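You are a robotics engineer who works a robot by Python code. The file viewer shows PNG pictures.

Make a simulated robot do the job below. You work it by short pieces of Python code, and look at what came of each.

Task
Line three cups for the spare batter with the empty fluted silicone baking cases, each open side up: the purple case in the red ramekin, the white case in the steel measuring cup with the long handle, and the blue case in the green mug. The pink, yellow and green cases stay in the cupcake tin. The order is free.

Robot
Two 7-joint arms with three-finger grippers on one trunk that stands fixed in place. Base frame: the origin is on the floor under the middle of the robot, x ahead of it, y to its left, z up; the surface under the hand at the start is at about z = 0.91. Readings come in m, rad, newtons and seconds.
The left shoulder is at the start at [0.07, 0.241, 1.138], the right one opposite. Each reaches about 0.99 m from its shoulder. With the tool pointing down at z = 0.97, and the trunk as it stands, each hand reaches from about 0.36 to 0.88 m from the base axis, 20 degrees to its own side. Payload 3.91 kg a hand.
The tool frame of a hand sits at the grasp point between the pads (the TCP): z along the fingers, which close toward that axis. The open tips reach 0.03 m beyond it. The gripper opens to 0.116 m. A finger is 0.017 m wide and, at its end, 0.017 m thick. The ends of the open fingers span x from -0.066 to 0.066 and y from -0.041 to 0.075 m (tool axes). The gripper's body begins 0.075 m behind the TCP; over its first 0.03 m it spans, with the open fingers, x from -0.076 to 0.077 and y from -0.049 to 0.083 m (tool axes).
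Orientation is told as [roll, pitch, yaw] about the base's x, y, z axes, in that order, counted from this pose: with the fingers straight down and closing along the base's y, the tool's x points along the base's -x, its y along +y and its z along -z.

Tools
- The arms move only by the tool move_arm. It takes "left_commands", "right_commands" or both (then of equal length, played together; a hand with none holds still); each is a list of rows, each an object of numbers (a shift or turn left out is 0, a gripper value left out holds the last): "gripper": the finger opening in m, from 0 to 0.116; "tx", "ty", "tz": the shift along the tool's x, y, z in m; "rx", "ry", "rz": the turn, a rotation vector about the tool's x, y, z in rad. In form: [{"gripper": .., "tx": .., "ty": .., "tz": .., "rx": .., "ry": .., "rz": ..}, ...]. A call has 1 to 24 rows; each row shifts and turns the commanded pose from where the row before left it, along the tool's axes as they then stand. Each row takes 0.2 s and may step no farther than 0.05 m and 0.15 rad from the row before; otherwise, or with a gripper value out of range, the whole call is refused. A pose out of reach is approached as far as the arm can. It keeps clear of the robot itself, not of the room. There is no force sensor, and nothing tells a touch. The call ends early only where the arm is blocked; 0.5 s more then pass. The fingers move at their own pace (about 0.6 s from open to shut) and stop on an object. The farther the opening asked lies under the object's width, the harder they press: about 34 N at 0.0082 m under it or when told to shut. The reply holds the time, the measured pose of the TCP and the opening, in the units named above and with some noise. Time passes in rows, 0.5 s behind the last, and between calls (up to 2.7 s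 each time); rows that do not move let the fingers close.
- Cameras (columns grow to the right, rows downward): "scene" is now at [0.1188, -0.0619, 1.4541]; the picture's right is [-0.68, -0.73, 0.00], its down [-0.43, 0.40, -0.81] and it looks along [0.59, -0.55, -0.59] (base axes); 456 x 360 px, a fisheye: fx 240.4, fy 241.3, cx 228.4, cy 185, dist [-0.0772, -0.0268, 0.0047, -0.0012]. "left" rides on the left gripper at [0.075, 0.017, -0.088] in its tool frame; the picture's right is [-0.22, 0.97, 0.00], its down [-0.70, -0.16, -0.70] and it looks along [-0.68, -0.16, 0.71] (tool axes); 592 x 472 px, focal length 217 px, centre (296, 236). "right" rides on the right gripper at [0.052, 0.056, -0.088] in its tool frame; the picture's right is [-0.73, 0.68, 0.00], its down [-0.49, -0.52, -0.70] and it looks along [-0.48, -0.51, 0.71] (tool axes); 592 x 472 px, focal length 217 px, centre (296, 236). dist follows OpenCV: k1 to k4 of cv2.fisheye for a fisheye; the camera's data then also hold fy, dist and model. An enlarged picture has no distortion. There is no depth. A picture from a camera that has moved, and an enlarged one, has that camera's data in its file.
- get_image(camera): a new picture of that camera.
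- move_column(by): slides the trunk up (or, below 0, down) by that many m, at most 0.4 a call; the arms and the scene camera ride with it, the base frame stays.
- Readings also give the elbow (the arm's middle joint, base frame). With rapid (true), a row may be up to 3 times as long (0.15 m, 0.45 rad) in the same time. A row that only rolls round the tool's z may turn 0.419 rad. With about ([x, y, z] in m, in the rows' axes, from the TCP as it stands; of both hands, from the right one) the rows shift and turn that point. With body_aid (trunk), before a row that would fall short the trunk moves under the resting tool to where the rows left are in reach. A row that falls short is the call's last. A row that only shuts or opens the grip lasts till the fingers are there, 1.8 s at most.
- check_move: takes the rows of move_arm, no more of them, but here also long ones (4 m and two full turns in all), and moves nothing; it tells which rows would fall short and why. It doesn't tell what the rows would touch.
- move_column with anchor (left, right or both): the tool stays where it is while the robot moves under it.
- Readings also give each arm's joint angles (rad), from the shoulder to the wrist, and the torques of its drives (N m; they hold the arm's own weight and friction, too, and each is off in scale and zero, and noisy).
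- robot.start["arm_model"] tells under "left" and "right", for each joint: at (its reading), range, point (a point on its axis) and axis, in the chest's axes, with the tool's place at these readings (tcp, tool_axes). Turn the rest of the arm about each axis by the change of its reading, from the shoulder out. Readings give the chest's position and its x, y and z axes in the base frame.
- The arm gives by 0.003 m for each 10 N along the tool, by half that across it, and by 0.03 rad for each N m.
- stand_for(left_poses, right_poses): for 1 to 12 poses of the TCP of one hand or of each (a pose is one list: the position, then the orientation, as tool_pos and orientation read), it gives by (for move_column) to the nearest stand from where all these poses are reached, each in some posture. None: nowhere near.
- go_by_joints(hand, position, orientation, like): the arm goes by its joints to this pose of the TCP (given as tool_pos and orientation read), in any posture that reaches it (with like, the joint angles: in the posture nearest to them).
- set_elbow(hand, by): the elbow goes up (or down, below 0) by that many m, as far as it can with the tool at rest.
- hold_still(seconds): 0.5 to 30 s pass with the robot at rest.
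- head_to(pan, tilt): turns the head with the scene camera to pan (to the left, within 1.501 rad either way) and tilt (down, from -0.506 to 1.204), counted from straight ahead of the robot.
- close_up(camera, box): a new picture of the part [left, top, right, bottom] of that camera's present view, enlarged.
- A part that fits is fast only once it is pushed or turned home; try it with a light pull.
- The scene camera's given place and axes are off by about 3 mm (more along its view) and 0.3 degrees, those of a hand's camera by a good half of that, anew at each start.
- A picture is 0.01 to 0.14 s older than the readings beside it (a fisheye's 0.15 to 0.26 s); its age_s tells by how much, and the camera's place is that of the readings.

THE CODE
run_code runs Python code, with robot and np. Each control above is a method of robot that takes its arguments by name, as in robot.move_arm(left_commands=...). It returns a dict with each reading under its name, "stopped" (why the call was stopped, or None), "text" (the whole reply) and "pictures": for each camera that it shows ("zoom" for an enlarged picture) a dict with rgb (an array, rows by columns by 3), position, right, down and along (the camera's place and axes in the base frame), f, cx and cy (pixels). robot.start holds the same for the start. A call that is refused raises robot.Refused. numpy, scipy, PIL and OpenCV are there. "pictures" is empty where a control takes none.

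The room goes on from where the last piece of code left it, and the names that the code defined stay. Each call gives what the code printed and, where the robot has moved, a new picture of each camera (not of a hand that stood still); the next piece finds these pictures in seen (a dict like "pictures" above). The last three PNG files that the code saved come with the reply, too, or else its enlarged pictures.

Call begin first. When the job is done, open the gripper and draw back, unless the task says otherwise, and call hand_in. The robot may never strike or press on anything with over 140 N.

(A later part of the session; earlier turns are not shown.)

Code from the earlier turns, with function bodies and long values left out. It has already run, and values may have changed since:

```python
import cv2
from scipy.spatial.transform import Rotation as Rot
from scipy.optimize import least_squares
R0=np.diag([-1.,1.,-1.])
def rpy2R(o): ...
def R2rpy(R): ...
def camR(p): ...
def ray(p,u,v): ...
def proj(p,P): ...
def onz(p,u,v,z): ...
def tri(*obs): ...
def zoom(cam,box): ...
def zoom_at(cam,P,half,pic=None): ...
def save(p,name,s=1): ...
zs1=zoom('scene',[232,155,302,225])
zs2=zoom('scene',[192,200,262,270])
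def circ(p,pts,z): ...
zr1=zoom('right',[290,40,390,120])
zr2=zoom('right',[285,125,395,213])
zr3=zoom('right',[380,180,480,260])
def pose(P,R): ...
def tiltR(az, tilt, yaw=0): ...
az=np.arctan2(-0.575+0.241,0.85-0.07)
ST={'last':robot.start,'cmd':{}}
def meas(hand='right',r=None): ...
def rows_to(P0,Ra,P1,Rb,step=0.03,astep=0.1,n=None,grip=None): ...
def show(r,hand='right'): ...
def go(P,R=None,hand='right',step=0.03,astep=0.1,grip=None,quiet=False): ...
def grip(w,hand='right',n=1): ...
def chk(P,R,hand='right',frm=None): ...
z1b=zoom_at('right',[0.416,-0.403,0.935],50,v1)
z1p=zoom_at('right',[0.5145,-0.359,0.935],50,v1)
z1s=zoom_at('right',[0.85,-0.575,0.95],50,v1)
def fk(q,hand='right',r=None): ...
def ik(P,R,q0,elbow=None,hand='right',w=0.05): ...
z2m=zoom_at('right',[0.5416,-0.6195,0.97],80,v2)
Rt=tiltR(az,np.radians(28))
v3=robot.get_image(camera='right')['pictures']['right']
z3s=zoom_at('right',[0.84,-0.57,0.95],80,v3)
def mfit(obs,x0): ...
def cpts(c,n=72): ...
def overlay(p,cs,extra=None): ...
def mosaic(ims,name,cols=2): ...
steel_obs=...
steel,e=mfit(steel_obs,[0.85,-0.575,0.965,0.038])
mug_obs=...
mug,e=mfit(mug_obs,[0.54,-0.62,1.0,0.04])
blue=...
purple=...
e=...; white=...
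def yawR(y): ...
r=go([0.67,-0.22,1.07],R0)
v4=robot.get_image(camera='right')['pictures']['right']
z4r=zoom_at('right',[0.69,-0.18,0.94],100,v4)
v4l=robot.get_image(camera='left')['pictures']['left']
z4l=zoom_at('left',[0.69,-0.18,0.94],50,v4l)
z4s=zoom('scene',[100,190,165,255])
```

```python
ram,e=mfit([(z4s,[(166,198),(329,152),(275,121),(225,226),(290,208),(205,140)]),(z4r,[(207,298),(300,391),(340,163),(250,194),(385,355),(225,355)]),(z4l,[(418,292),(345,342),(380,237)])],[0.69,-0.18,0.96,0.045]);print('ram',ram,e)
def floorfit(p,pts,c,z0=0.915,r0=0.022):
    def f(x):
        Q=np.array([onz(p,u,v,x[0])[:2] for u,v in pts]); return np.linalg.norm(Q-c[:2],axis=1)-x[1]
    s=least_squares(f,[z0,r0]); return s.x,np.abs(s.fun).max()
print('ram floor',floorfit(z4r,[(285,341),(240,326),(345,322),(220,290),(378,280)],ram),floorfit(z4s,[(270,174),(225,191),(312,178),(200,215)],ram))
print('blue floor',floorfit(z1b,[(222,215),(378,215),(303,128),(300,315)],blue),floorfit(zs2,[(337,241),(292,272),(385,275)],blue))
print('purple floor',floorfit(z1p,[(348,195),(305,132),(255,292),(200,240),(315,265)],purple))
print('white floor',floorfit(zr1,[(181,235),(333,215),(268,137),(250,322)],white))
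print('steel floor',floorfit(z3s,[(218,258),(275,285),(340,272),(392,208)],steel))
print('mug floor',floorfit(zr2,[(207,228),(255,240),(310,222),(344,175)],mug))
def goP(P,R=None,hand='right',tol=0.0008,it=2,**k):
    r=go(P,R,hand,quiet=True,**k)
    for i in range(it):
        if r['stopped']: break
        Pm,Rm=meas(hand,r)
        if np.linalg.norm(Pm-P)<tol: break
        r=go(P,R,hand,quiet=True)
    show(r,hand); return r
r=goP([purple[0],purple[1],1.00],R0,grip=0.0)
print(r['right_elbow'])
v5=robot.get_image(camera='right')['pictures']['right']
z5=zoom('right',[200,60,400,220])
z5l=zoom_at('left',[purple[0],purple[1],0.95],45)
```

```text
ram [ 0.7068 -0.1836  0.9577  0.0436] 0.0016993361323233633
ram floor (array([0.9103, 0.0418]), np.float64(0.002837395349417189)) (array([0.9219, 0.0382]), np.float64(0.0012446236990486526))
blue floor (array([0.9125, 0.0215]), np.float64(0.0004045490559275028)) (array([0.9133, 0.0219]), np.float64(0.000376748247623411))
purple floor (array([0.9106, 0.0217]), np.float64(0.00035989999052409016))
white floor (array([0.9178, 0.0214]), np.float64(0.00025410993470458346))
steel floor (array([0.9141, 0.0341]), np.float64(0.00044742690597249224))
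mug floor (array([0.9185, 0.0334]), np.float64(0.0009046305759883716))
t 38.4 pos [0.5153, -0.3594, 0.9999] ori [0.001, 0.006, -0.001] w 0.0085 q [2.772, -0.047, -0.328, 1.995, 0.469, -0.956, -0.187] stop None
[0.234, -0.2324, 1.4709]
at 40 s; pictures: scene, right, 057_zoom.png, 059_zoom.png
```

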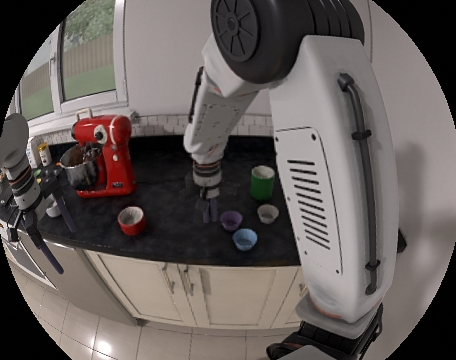

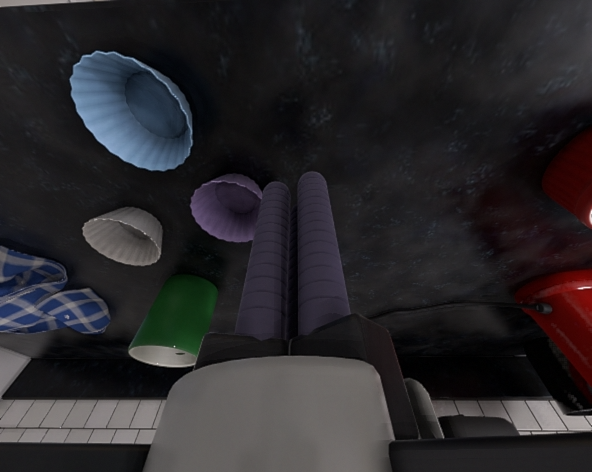

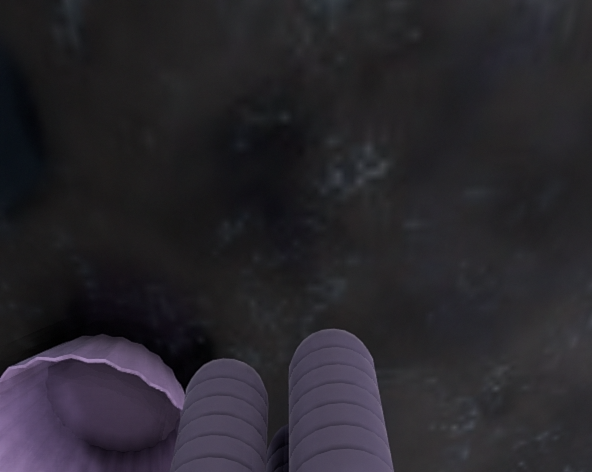

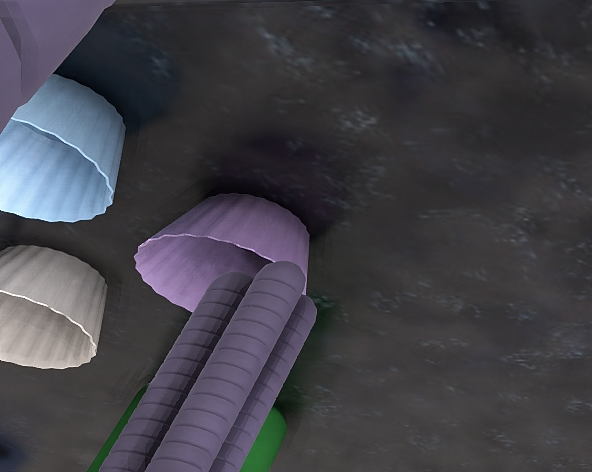

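```python
print(ST['last']['text'])
v5=robot.get_image(camera='right')['pictures']['right']
v5l=robot.get_image(camera='left')['pictures']['left']
v5s=robot.get_image(camera='scene')['pictures']['scene']
print(onz(v5s,231,217,0.944),onz(v5,228,210,0.944))
z5=zoom('right',[170,140,350,284])
z5s=zoom('scene',[190,180,270,260])
Pm,Rm=meas()
def tips(Pm,Rm,w,z=0.03-0.0085):
    rr=w/2+0.0085
    return np.array([Pm+Rm@np.array([rr*np.cos(a),rr*np.sin(a),z]) for a in np.radians([90,210,330])])
T=tips(Pm,Rm,0.0086)
mosaic([overlay(z5,[purple],T),overlay(z5s,[purple,blue],T),overlay(z5l,[purple,blue,white],T),overlay(v5,[purple,blue,white,mug],T)],'m.png')
```

```text
time_s: 38.4
left_tool_pos: [0.5273, 0.0519, 1.1504]
left_orientation: [-0.006, -0.001, -0.599]
left_width: 0.1159
left_joint angles: [2.801, 0.148, 0.607, 1.716, 0.096, -1.463, 0.482]
left_joint torques: [23.76, 2.46, 3.14, -7.78, 0.08, -0.01, 0.32]
left_elbow: [0.2182, 0.2786, 1.4758]
right_tool_pos: [0.5153, -0.3594, 0.9999]
right_orientation: [0.001, 0.006, -0.001]
right_width: 0.0085
right_joint angles: [2.772, -0.047, -0.328, 1.995, 0.469, -0.956, -0.187]
right_joint torques: [18.34, -2.29, -0.98, -9.12, -0.1, -0.12, 0.01]
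right_elbow: [0.234, -0.2324, 1.4709]
right joints allow a turn about the tool's z of: [1.222, -4.189]
trunk travel left (down, up): [-0.675, 0.165]
chest position: [0.0036, -0.0008, 1.1369]
chest axes: [[1.0, 0.0, -0.0035], [0.0, 1.0, 0.0005], [0.0035, -0.0005, 1.0]]
head pan, tilt: [-0.749, 0.623]
[ 0.5067 -0.4321  0.944 ] [ 0.4968 -0.4239  0.944 ]
at 43 s; pictures: m.png
```

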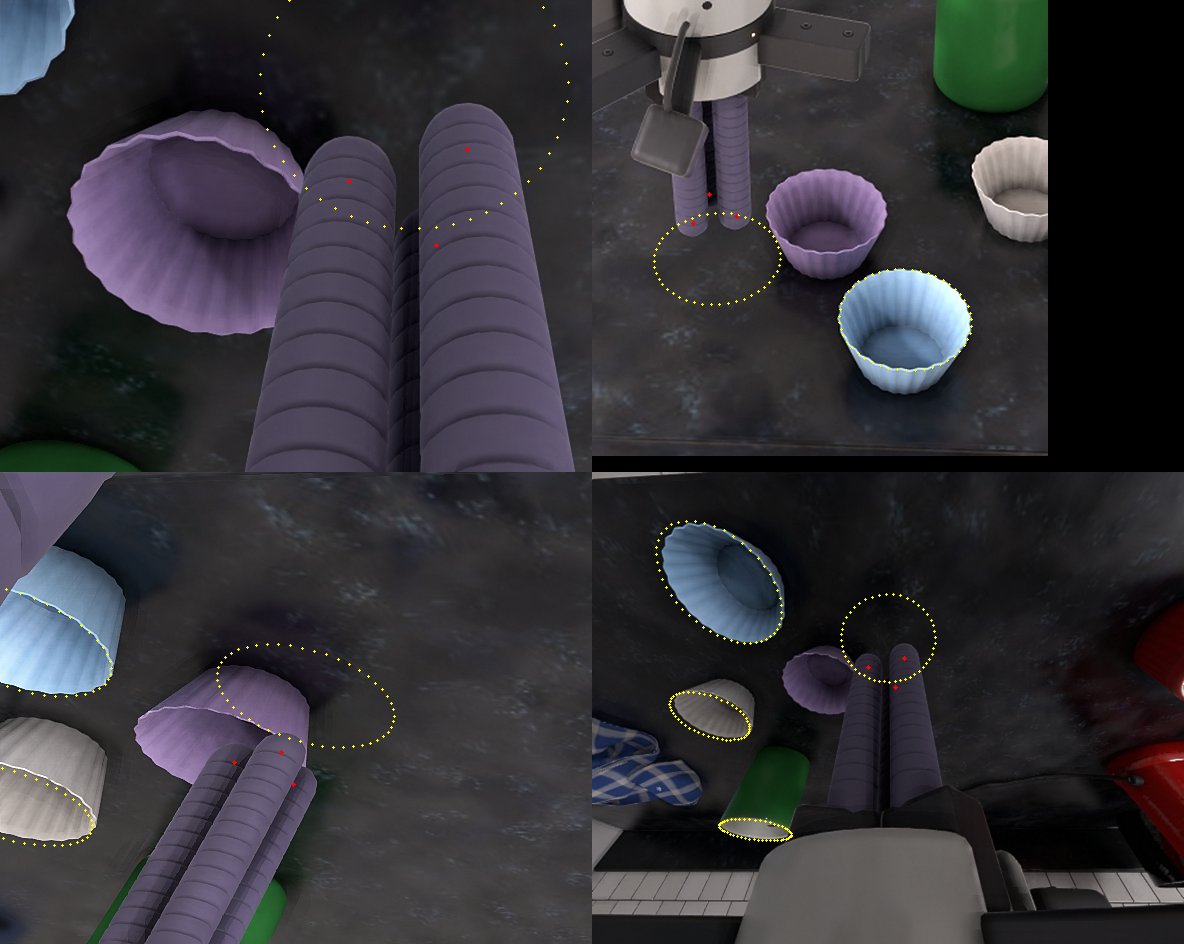

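```python
purple0=purple.copy()
purple,e=mfit([(z5s,[(174,213),(295,213),(235,169),(235,254),(190,183),(280,240)]),(z5,[(67,213),(170,132),(100,160),(250,148),(225,334),(120,296),(300,180)])],[0.5,-0.428,0.944,0.034]);print('purple',purple,e)
r=goP([purple[0],purple[1],0.99],R0)
v6=robot.get_image(camera='right')['pictures']['right']
z6=zoom('right',[210,80,390,224])
z6s=zoom('scene',[190,180,270,260])
z6l=zoom_at('left',[purple[0],purple[1],0.95],45)
Pm,Rm=meas(); T=tips(Pm,Rm,0.0086)
mosaic([overlay(z6,[purple],T),overlay(z6s,[purple,blue],T),overlay(z6l,[purple,blue,white],T)],'m.png',3)
```

```text
purple [ 0.5035 -0.4298  0.9403  0.0341] 0.0007966408073107434
t 47.7 pos [0.5012, -0.4317, 0.9891] ori [0.004, -0.003, -0.001] w 0.0085 q [2.749, 0.063, -0.447, 1.974, 0.414, -0.918, -0.316] stop None
at 50 s; pictures: scene, right, m.png
```

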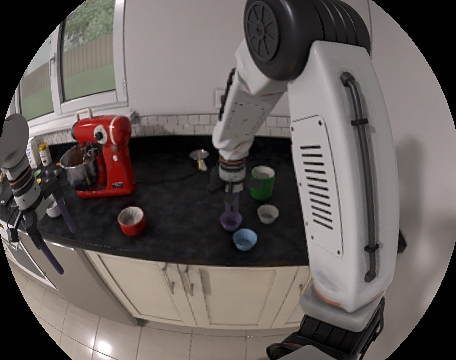

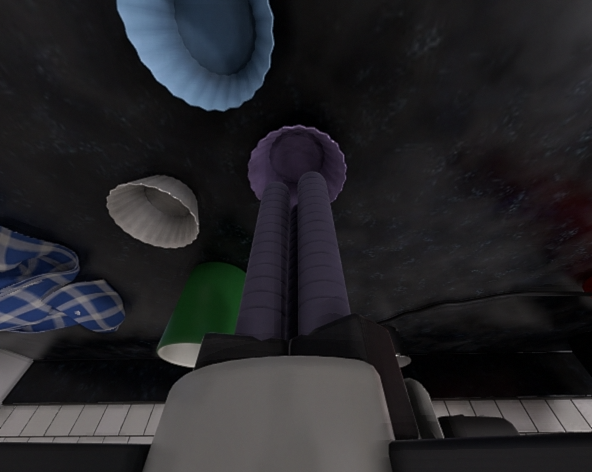

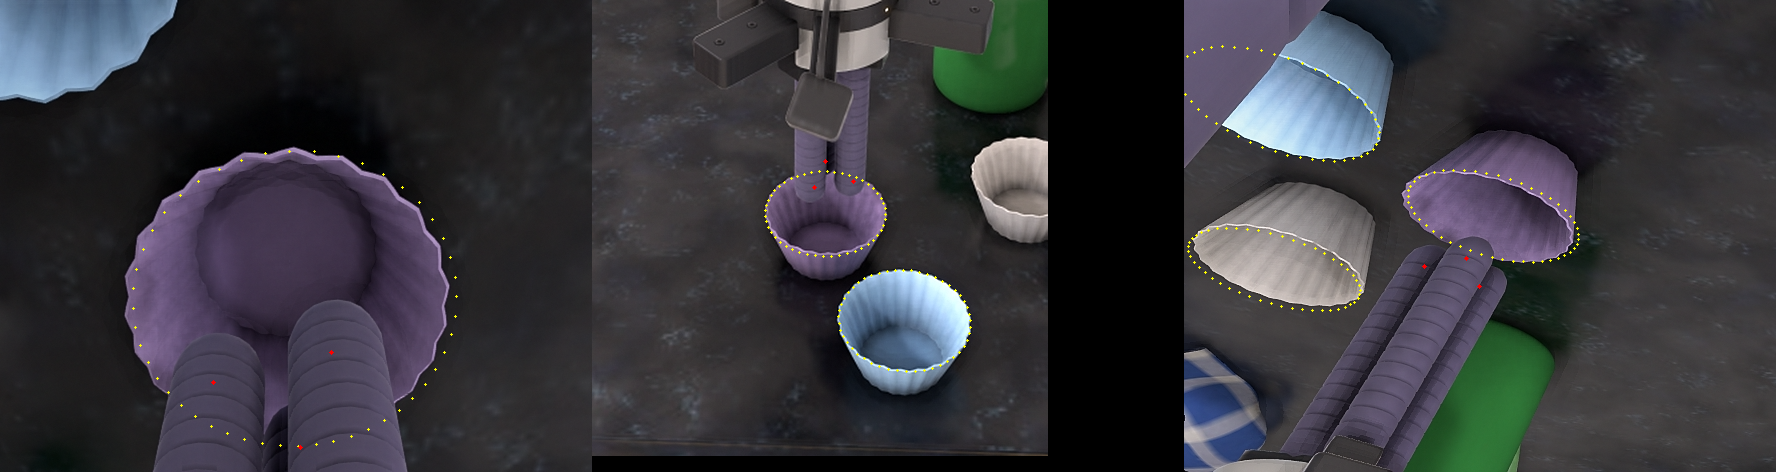

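```python
r=robot.get_image(camera='right'); print(r.keys(), r['text'])
L=[];Lq=[];Lc=[]
for i in range(8):
    r=robot.hold_still(seconds=0.5); L.append(r['right_tool_pos']+r['right_orientation']+[r['right_width']]); 
    Lq.append(fk(np.array(r['right_joint angles']),r=r)[0])
    p=robot.get_image(camera='right')['pictures']['right']; Lc.append(np.r_[p['position'],p['along']])
ST['last']=r
L=np.array(L);print(L, L.mean(0),L.std(0)); print(np.mean(Lq,0),np.std(Lq,0)); print(np.array(Lc))
```

```text
dict_keys(['stopped', 'text', 'taken', 'pictures']) taken
[[ 0.5016 -0.4315  0.9893  0.002  -0.003  -0.001   0.0085]
 [ 0.5016 -0.4315  0.9893  0.002  -0.003  -0.001   0.0085]
 [ 0.5016 -0.4315  0.9893  0.002  -0.003  -0.001   0.0085]
 [ 0.5016 -0.4315  0.9893  0.002  -0.003  -0.001   0.0085]
 [ 0.5016 -0.4315  0.9893  0.002  -0.003  -0.001   0.0085]
 [ 0.5016 -0.4315  0.9893  0.002  -0.003  -0.001   0.0085]
 [ 0.5016 -0.4315  0.9893  0.002  -0.003  -0.001   0.0085]
 [ 0.5016 -0.4315  0.9893  0.002  -0.003  -0.001   0.0085]] [ 0.5016 -0.4315  0.9893  0.002  -0.003  -0.001   0.0085] [0. 0. 0. 0. 0. 0. 0.]
[ 0.498  -0.4292  0.9932] [0. 0. 0.]
[[ 0.4485 -0.3752  1.0771  0.4796 -0.51   -0.7141]
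 [ 0.4485 -0.3752  1.0771  0.4797 -0.51   -0.7141]
 [ 0.4485 -0.3752  1.0771  0.4797 -0.51   -0.7141]
 [ 0.4485 -0.3752  1.0771  0.4797 -0.51   -0.7141]
 [ 0.4485 -0.3752  1.0771  0.4797 -0.51   -0.7141]
 [ 0.4485 -0.3752  1.0771  0.4797 -0.51   -0.7141]
 [ 0.4485 -0.3752  1.0771  0.4797 -0.51   -0.7141]
 [ 0.4485 -0.3752  1.0771  0.4796 -0.51   -0.7141]]
at 61 s; pictures: scene
```

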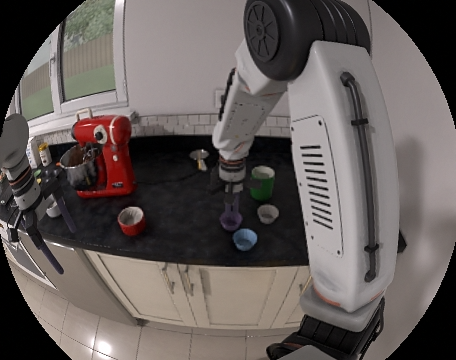

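```python
def fit1(p,pts,x0,r=None):
    r=r or x0[3]
    def f(x):
        Q=np.array([onz(p,u,v,x[2])[:2] for u,v in pts]); return np.linalg.norm(Q-x[:2],axis=1)-r
    s=least_squares(f,x0[:3]); return np.r_[s.x,r],np.abs(s.fun).max()
c,e=fit1(z6,[(125,283),(134,238),(293,147),(243,153),(340,157),(415,203),(449,286),(440,346),(418,388),(153,385),(131,343)],purple,0.034);print(c,e)
print('floor',floorfit(z6,[(197,250),(375,243),(285,168),(260,330),(222,196),(350,193)],c))
def rel(d,hand='right',step=0.015,gr=None,quiet=False):
    Pm,Rm=meas(hand); Rc=ST['cmd'][hand][1]
    rows=rows_to(Pm,Rc,Pm+np.array(d),Rc,step,grip=gr)
    r=robot.move_arm(**{hand+'_commands':rows}); ST['last']=r
    if r['stopped']: print(r['text'])
    if not quiet: show(r,hand)
    return r
Pm,Rm=meas()
rel([c[0]-Pm[0],c[1]-Pm[1],-0.01])
rel([0,0,-0.024],step=0.008)
z7=zoom('right',[210,110,390,254])
z7s=zoom('scene',[200,190,260,250])
z7l=zoom_at('left',[purple[0],purple[1],0.94],40)
Pm,Rm=meas(); T=tips(Pm,Rm,0.0086)
mosaic([overlay(z7,[c],T),overlay(z7s,[c],T),overlay(z7l,[c],T)],'m.png',3)
```

```text
[ 0.5014 -0.43    0.9424  0.034 ] 0.000409064255369275
floor (array([0.9126, 0.0208]), np.float64(0.0006611670300148767))
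t 63.2 pos [0.5026, -0.4281, 0.9779] ori [0.002, -0.003, -0.001] w 0.0085 q [2.731, 0.068, -0.442, 1.979, 0.408, -0.89, -0.325] stop None
t 64.7 pos [0.5014, -0.4296, 0.9556] ori [0.004, -0.003, -0.001] w 0.0085 q [2.691, 0.087, -0.431, 1.991, 0.396, -0.826, -0.347] stop None
at 66 s; pictures: scene, right, m.png
```

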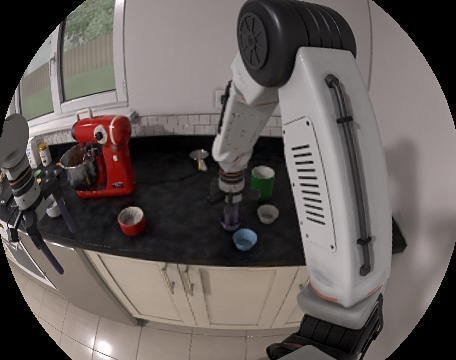

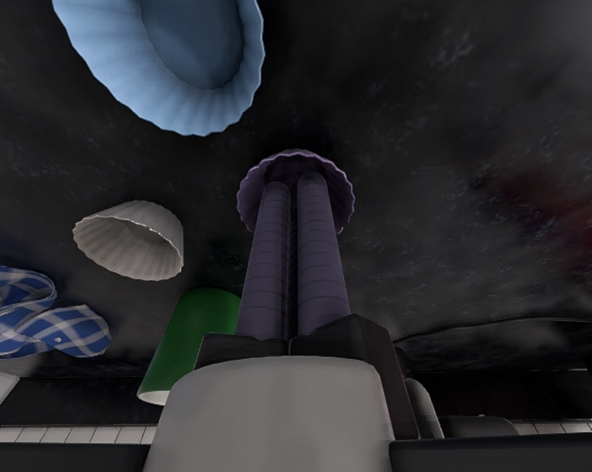

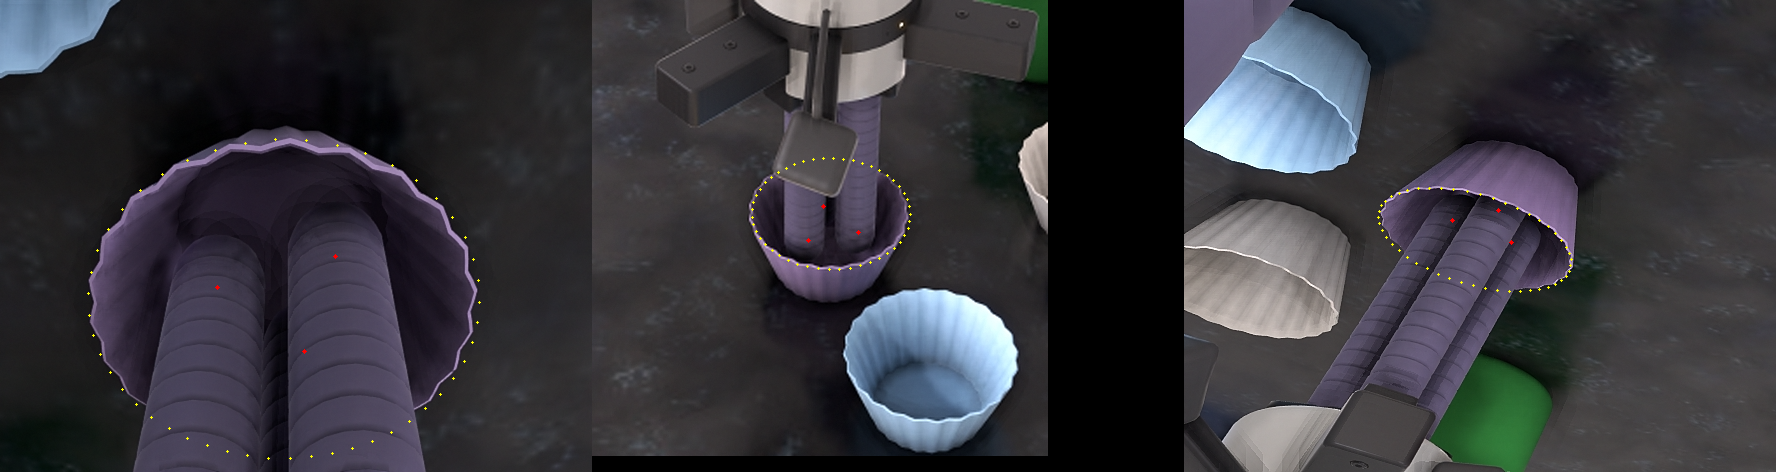

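```python
rel([0,0,-0.007],step=0.004)
grip(0.019,n=2)
z7=zoom('right',[210,110,390,254])
z7s=zoom('scene',[200,190,260,250])
z7l=zoom_at('left',[purple[0],purple[1],0.94],40)
Pm,Rm=meas(); T=tips(Pm,Rm,ST['last']['right_width'])
mosaic([overlay(z7,[c],T),overlay(z7s,[c],T),overlay(z7l,[c],T)],'m.png',3)
```

```text
t 69.1 pos [0.5025, -0.4298, 0.9478] ori [0.004, -0.001, -0.001] w 0.0085 q [2.679, 0.094, -0.429, 1.99, 0.393, -0.812, -0.353] stop None
t 70.2 pos [0.5028, -0.4295, 0.9473] ori [0.007, -0.004, 0.0] w 0.0155 q [2.677, 0.094, -0.428, 1.988, 0.394, -0.813, -0.351] stop None
at 70 s; pictures: scene, right, m.png
```

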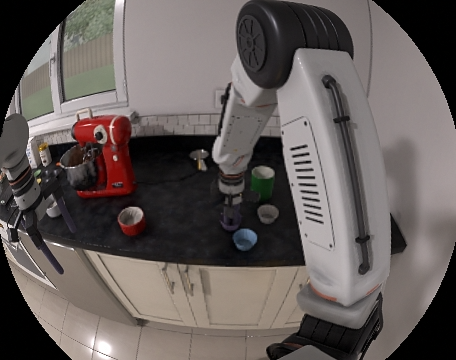

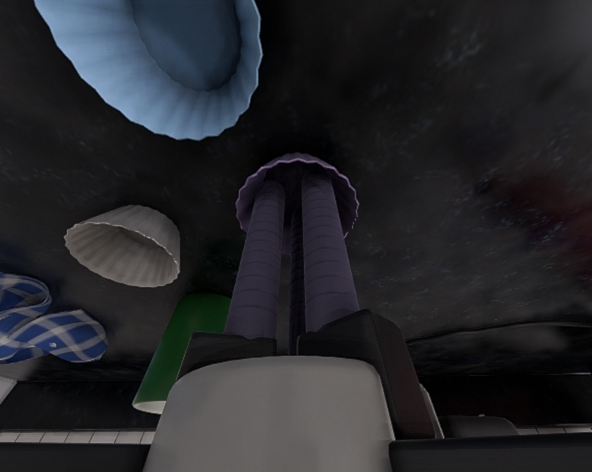

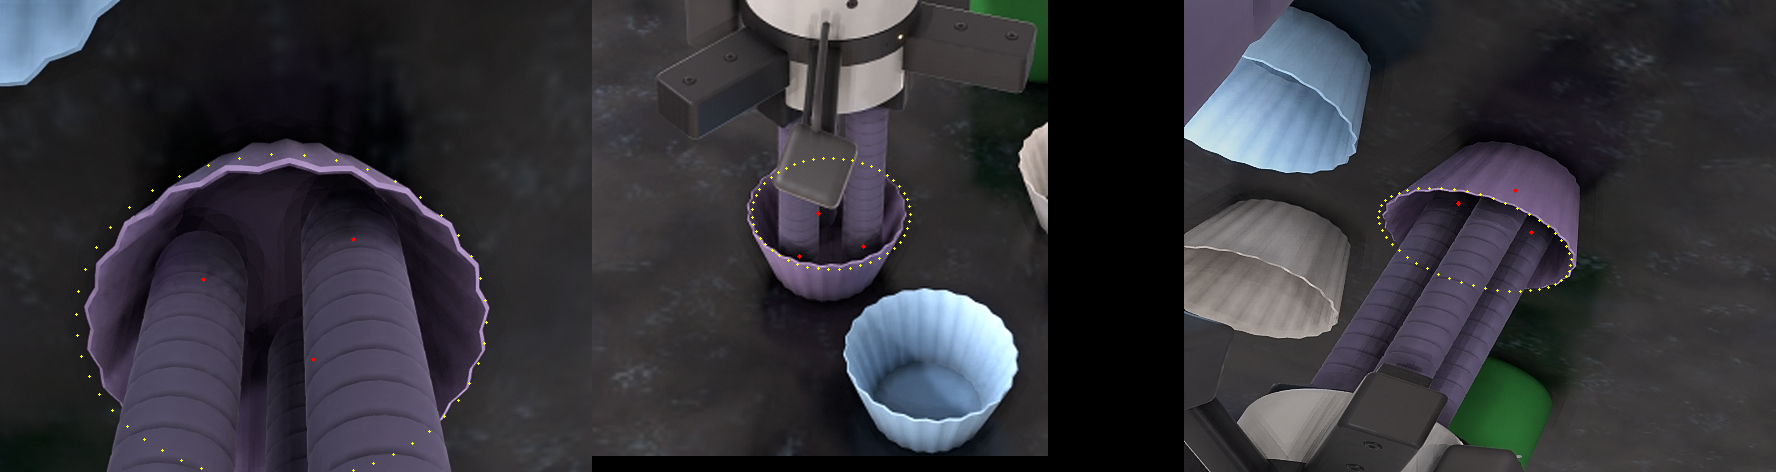

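```python
rel([0,0,0.025],step=0.007)
z8=zoom('right',[210,110,390,254])
z8s=zoom('scene',[200,180,260,240])
z8l=zoom_at('left',[purple[0],purple[1],0.95],40)
mosaic([z8['rgb'],z8s['rgb'],z8l['rgb']],'m.png',3)
```

```text
t 71.4 pos [0.5026, -0.4281, 0.9721] ori [0.007, -0.004, 0.0] w 0.0155 q [2.723, 0.077, -0.436, 1.983, 0.4, -0.876, -0.323] stop None
at 71 s; pictures: scene, right, m.png
```

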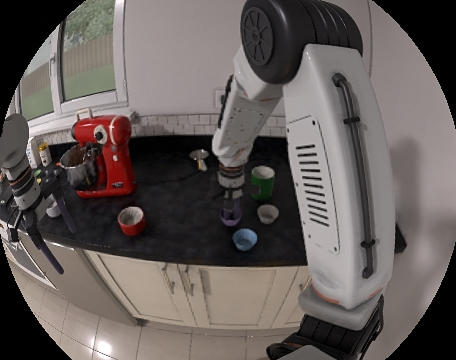

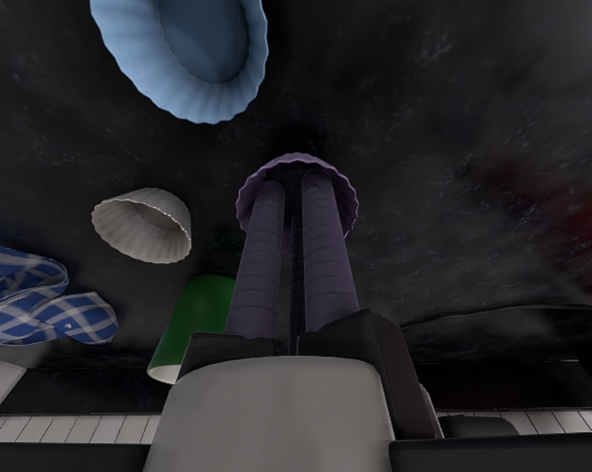

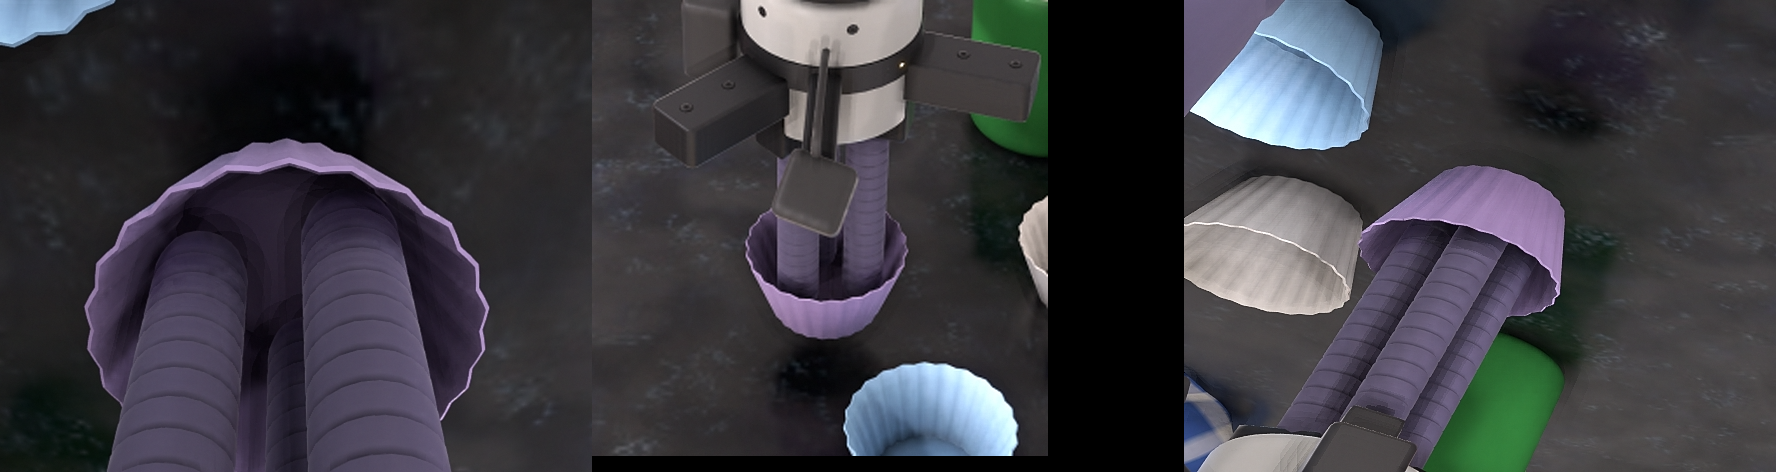

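```python
rel([0,0,0.06],step=0.02)
r=go([ram[0],ram[1],1.03],R0,step=0.025)
z9=zoom('right',[200,60,400,220])
z9s=zoom('scene',[95,175,165,245])
z9l=zoom_at('left',[ram[0],ram[1],0.96],50)
Pm,Rm=meas(); T=tips(Pm,Rm,ST['last']['right_width'])
mosaic([overlay(z9,[ram],T),overlay(z9s,[ram],T),overlay(z9l,[ram],T)],'m.png',3)
```

```text
t 72.5 pos [0.5, -0.4306, 1.0323] ori [0.006, -0.003, 0.001] w 0.0155 q [2.813, 0.033, -0.463, 1.944, 0.438, -1.044, -0.269] stop None
t 75.7 pos [0.7078, -0.1813, 1.0312] ori [-0.002, 0.0, 0.0] w 0.0155 q [2.417, -0.213, -0.122, 1.285, 0.644, -1.356, 0.325] stop None
at 76 s; pictures: scene, right, m.png
```

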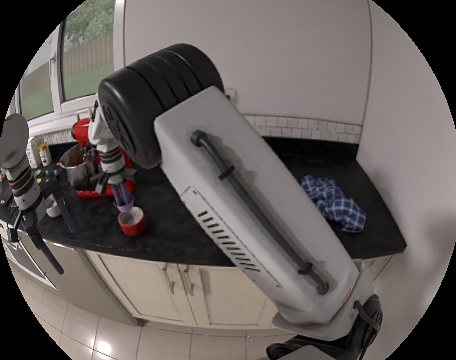

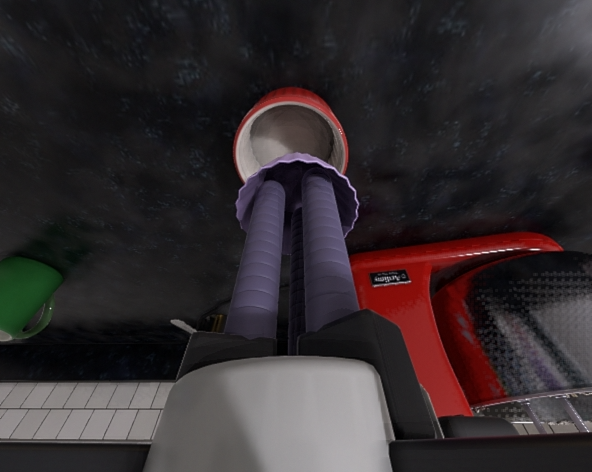

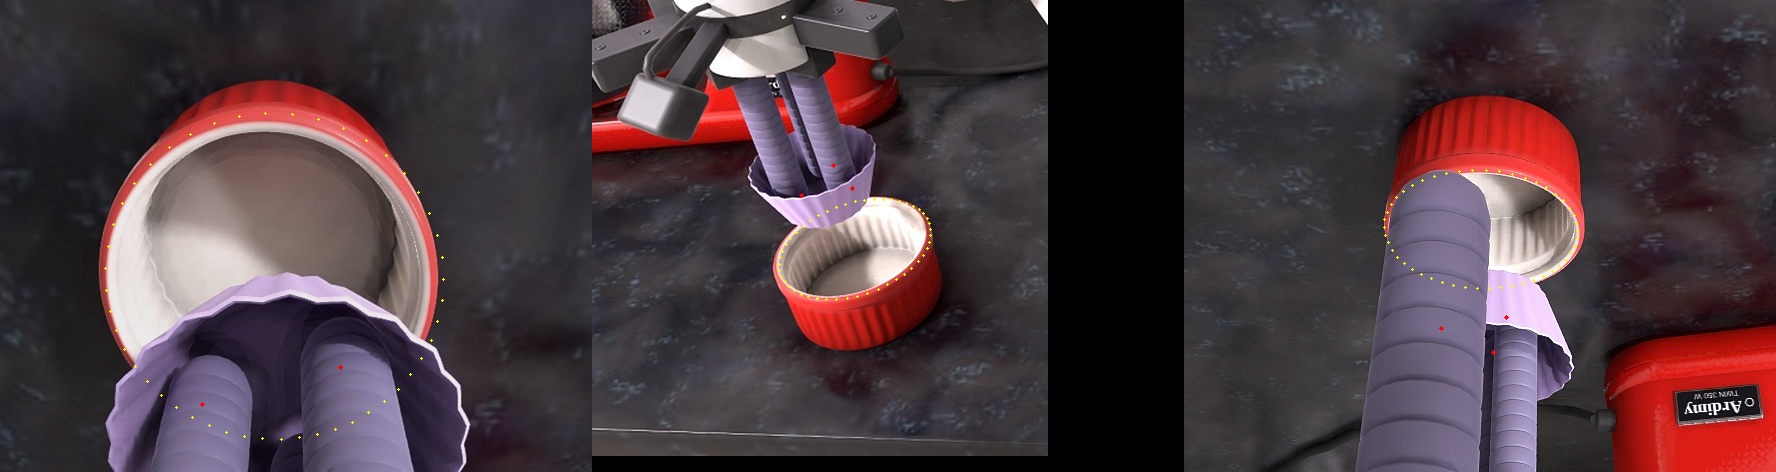

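```python
p9=[(108,270),(267,121),(430,270),(160,160),(375,160),(125,340),(422,325)]
ram2,e=mfit([(z9,p9),(z4s,[(166,198),(329,152),(275,121),(225,226),(290,208),(205,140)]),(z4r,[(207,298),(300,391),(340,163),(250,194),(385,355),(225,355)]),(z4l,[(418,292),(345,342),(380,237)])],ram);print(ram2,e)
cr,e=fit1(z9,p9,ram2);print(cr,e)
print(floorfit(z9,[(147,235),(398,235),(160,295),(388,285)],cr))
fl,e=mfit([(z4r,[(285,341),(240,326),(345,322),(220,290),(378,280)]),(z4s,[(270,174),(225,191),(312,178),(200,215)]),(z9,[(147,235),(398,235),(160,295),(388,285)])],[0.707,-0.183,0.915,0.039]);print(fl,e)
Pm,Rm=meas()
rel([cr[0]-Pm[0],cr[1]-Pm[1],-0.02],step=0.01)
rel([0,0,-0.04],step=0.01)
z9=zoom('right',[200,100,400,260])
z9s=zoom('scene',[95,180,165,250])
z9l=zoom_at('left',[ram[0],ram[1],0.96],50)
mosaic([z9['rgb'],z9s['rgb'],z9l['rgb']],'m.png',3)
```

```text
[ 0.7071 -0.1843  0.9572  0.0433] 0.001744142654282604
[ 0.7075 -0.1865  0.9503  0.0433] 0.0001974256448780548
(array([0.9181, 0.0385]), np.float64(0.00029233580278485716))
[ 0.7043 -0.1835  0.9242  0.0378] 0.0013580817300567704
t 76.8 pos [0.7069, -0.1865, 1.01] ori [-0.004, 0.002, 0.0] w 0.0155 q [2.395, -0.209, -0.126, 1.304, 0.628, -1.309, 0.297] stop None
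t 78.9 pos [0.7075, -0.1888, 0.9682] ori [-0.004, 0.002, 0.0] w 0.0155 q [2.347, -0.211, -0.124, 1.335, 0.606, -1.213, 0.255] stop None
at 79 s; pictures: scene, right, m.png
```

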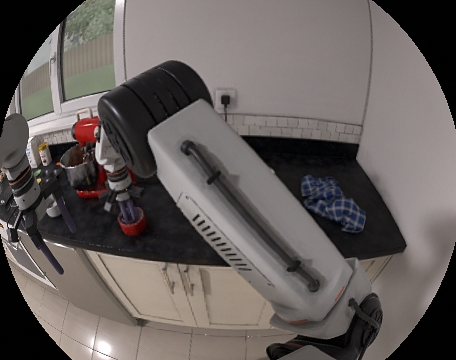

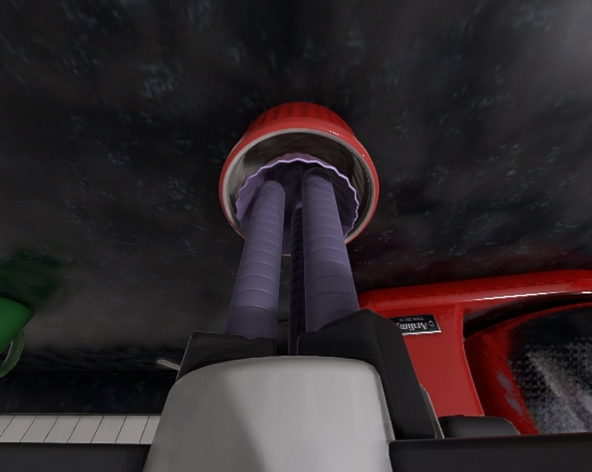

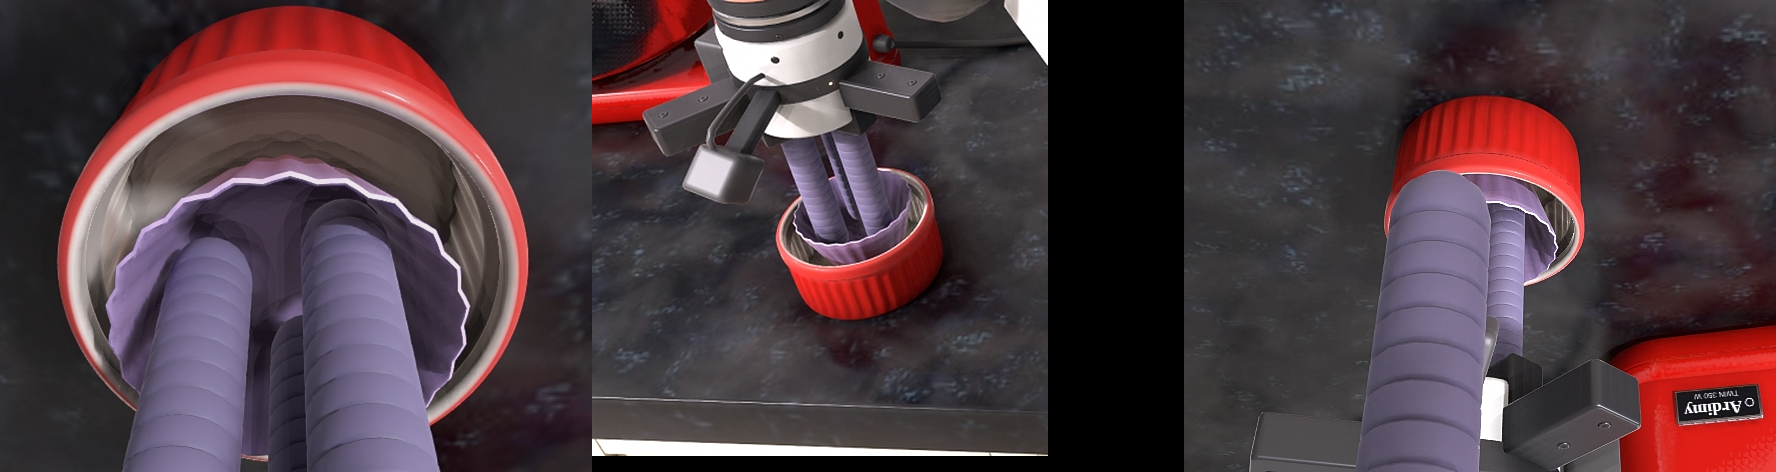

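```python
rel([0,0.001,-0.011],step=0.004)
za=zoom('right',[200,100,400,260])
grip(0.0)
zb=zoom('right',[200,100,400,260])
rel([0,0,0.03],step=0.008)
rel([0,0,0.06],step=0.02)
zc=zoom('right',[210,60,380,196])
zd=zoom('scene',[100,190,165,255])
mosaic([za['rgb'],zb['rgb'],zc['rgb'],zd['rgb']],'m.png',2)
```

```text
t 79.9 pos [0.7075, -0.1875, 0.9596] ori [-0.004, 0.002, 0.0] w 0.0155 q [2.33, -0.211, -0.124, 1.333, 0.6, -1.194, 0.248] stop None
t 85.1 pos [0.7072, -0.1875, 0.9593] ori [-0.003, 0.004, 0.0] w 0.0084 q [2.33, -0.211, -0.124, 1.333, 0.6, -1.196, 0.25] stop None
t 86.7 pos [0.7071, -0.1877, 0.9888] ori [-0.003, 0.004, 0.0] w 0.0084 q [2.368, -0.204, -0.119, 1.316, 0.607, -1.26, 0.281] stop None
t 88.0 pos [0.7093, -0.1879, 1.0502] ori [-0.003, 0.004, 0.0] w 0.0084 q [2.436, -0.197, -0.122, 1.267, 0.644, -1.403, 0.342] stop None
at 89 s; pictures: scene, right, m.png
```

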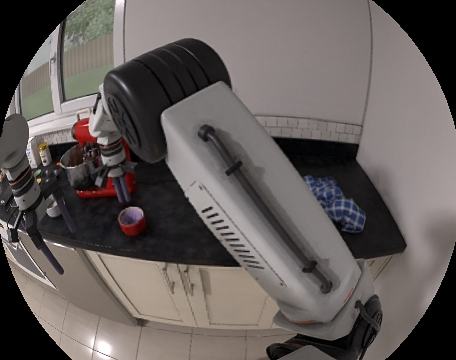

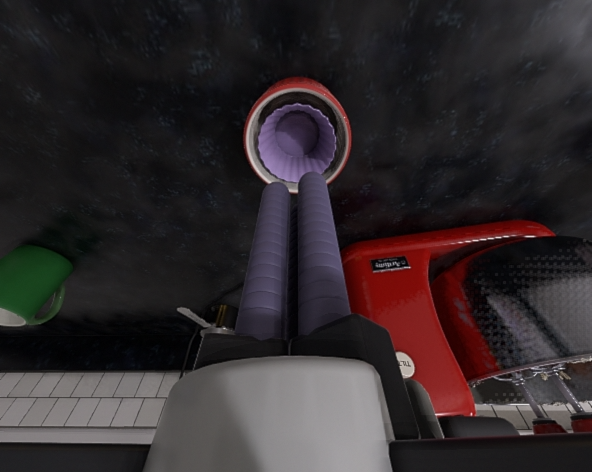

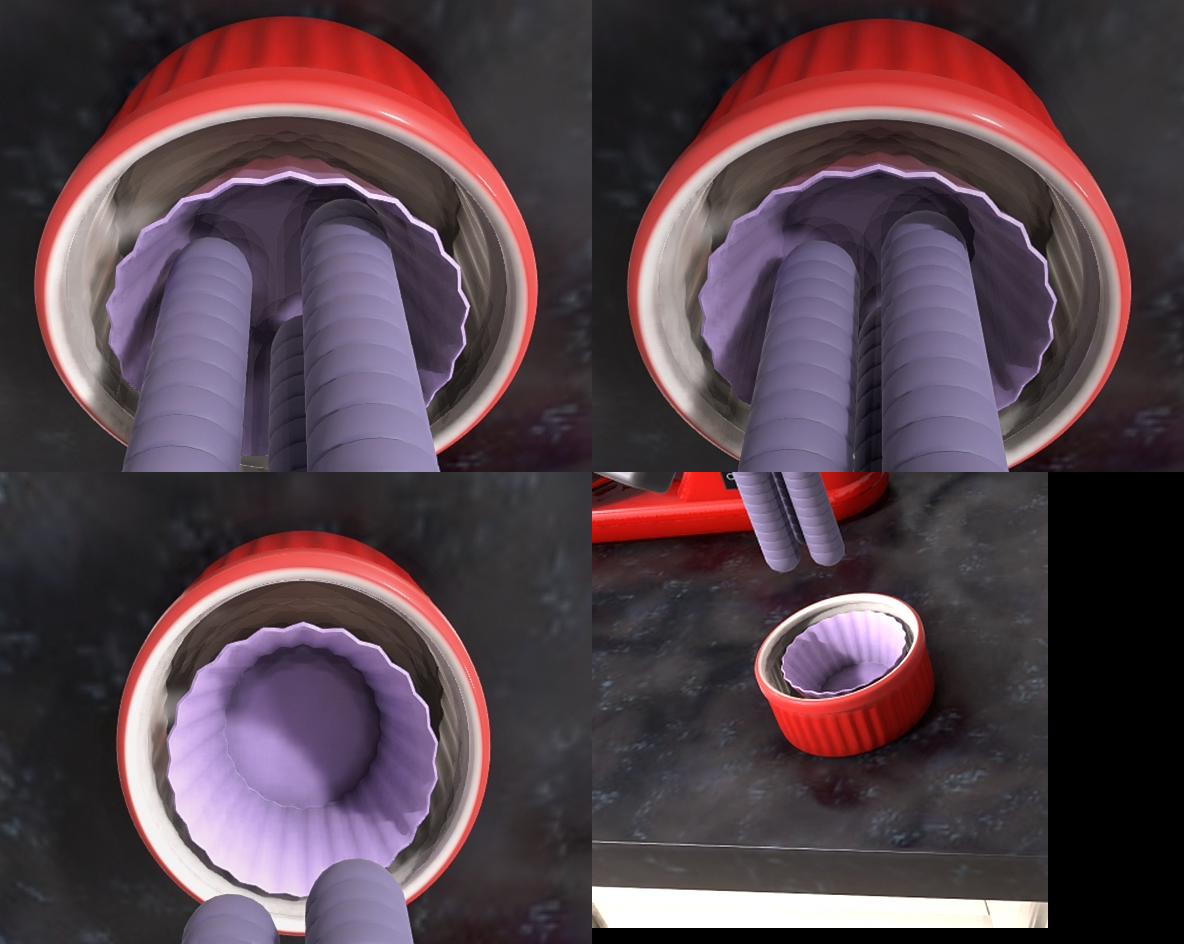

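```python
go([0.62,-0.40,1.10],R0,quiet=True)
print(chk([mug[0]+0.005,mug[1]-0.005,1.11],R0))
r=go([mug[0]+0.005,mug[1]-0.005,1.11],R0)
zm1=zoom('right',[210,50,380,186])
zm1s=zoom('scene',[232,150,302,220])
zm1l=zoom_at('left',[mug[0],mug[1],0.98],40)
mosaic([overlay(zm1,[mug]),overlay(zm1s,[mug]),overlay(zm1l,[mug])],'m.png',3)
```

```text
every row is in reach
t 96.1 pos [0.5451, -0.6234, 1.1093] ori [0.001, -0.001, 0.001] w 0.0084 q [2.704, 0.372, -0.565, 1.333, 0.374, -1.471, -0.223] stop None
at 98 s; pictures: scene, right, m.png
```

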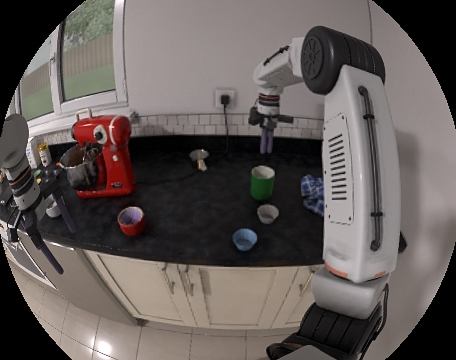

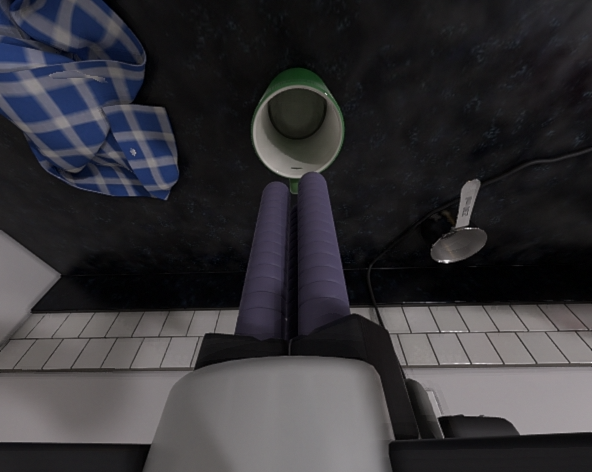

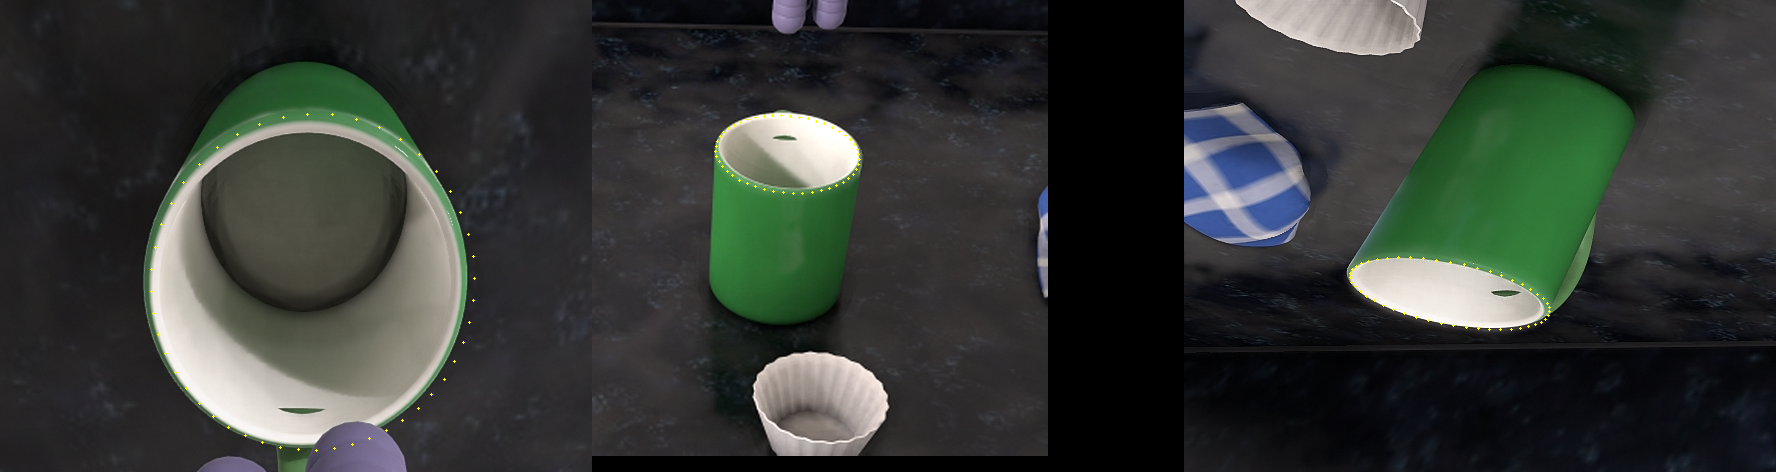

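```python
pm=[(151,280),(306,121),(461,280),(290,443),(195,170),(415,168),(200,400),(425,378)]
mug2,e=mfit([(zm1,pm),(zm1s,[(125,147),(268,158),(193,114),(203,189)]),(zm1l,[(167,273),(365,312),(236,258),(306,328)])],mug);print(mug2,e)
print(circ(zm1,pm,mug2[2]))
cm=circ(zm1,pm,mug2[2])[0]
for u,v in [(306,133),(215,163),(400,166)]: print(np.linalg.norm(onz(zm1,u,v,mug2[2]-0.002)[:2]-cm[:2]))
print(floorfit(zm1,[(202,190),(407,190),(305,311),(230,275),(380,275)],cm))
for z in (0.912,0.916,0.92,0.925): print(z,circ(zm1,[(202,190),(407,190),(305,311),(230,275),(380,275)],z))
zz=zoom('right',[245,75,350,185]); save(zz,'zz.png',1.5)
```

```text
[ 0.5418 -0.6191  1.0063  0.0384] 0.0012961180799570613
(array([ 0.5401, -0.6185,  0.0375]), np.float64(0.0006615307046195854))
0.03500709311293401
0.035558872449439304
0.03563298702432939
(array([0.9217, 0.0333]), np.float64(0.0006587272232675898))
0.912 (array([ 0.5423, -0.6198,  0.0345]), np.float64(0.00023670527860689128))
0.916 (array([ 0.5415, -0.6191,  0.034 ]), np.float64(0.00023338193298253623))
0.92 (array([ 0.5408, -0.6184,  0.0335]), np.float64(0.00023005858735260926))
0.925 (array([ 0.5399, -0.6175,  0.0329]), np.float64(0.00022590440531965184))
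at 100 s; pictures: zz.png
```

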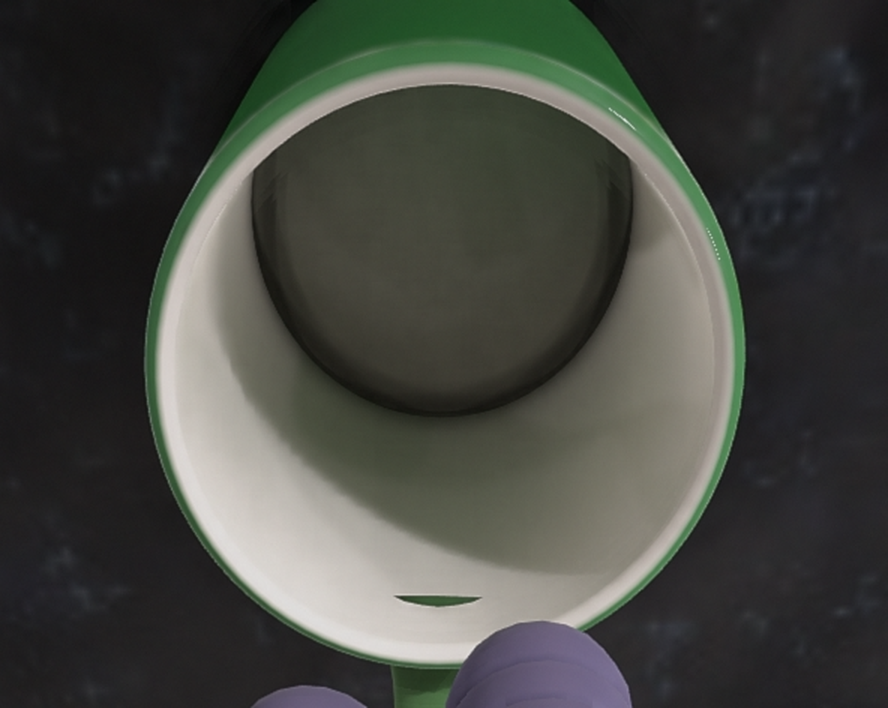

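```python
go([0.47,-0.50,1.08],R0,quiet=True)
print(chk([blue[0],blue[1],1.0],R0))
r=go([blue[0],blue[1],1.0],R0); print(r['right_elbow'])
z6=zoom('right',[210,70,390,214])
z6s=zoom('scene',[210,195,280,265])
z6l=zoom_at('left',[blue[0],blue[1],0.95],45)
Pm,Rm=meas(); T=tips(Pm,Rm,0.0086)
mosaic([overlay(z6,[blue],T),overlay(z6s,[white,blue],T),overlay(z6l,[blue,white],T)],'m.png',3)
```

```text
every row is in reach
t 106.2 pos [0.4183, -0.4039, 0.9969] ori [0.002, -0.001, 0.001] w 0.0084 q [2.89, -0.089, -0.518, 2.241, 0.527, -0.864, -0.485] stop None
[0.1865, -0.2234, 1.4902]
at 108 s; pictures: scene, right, m.png
```

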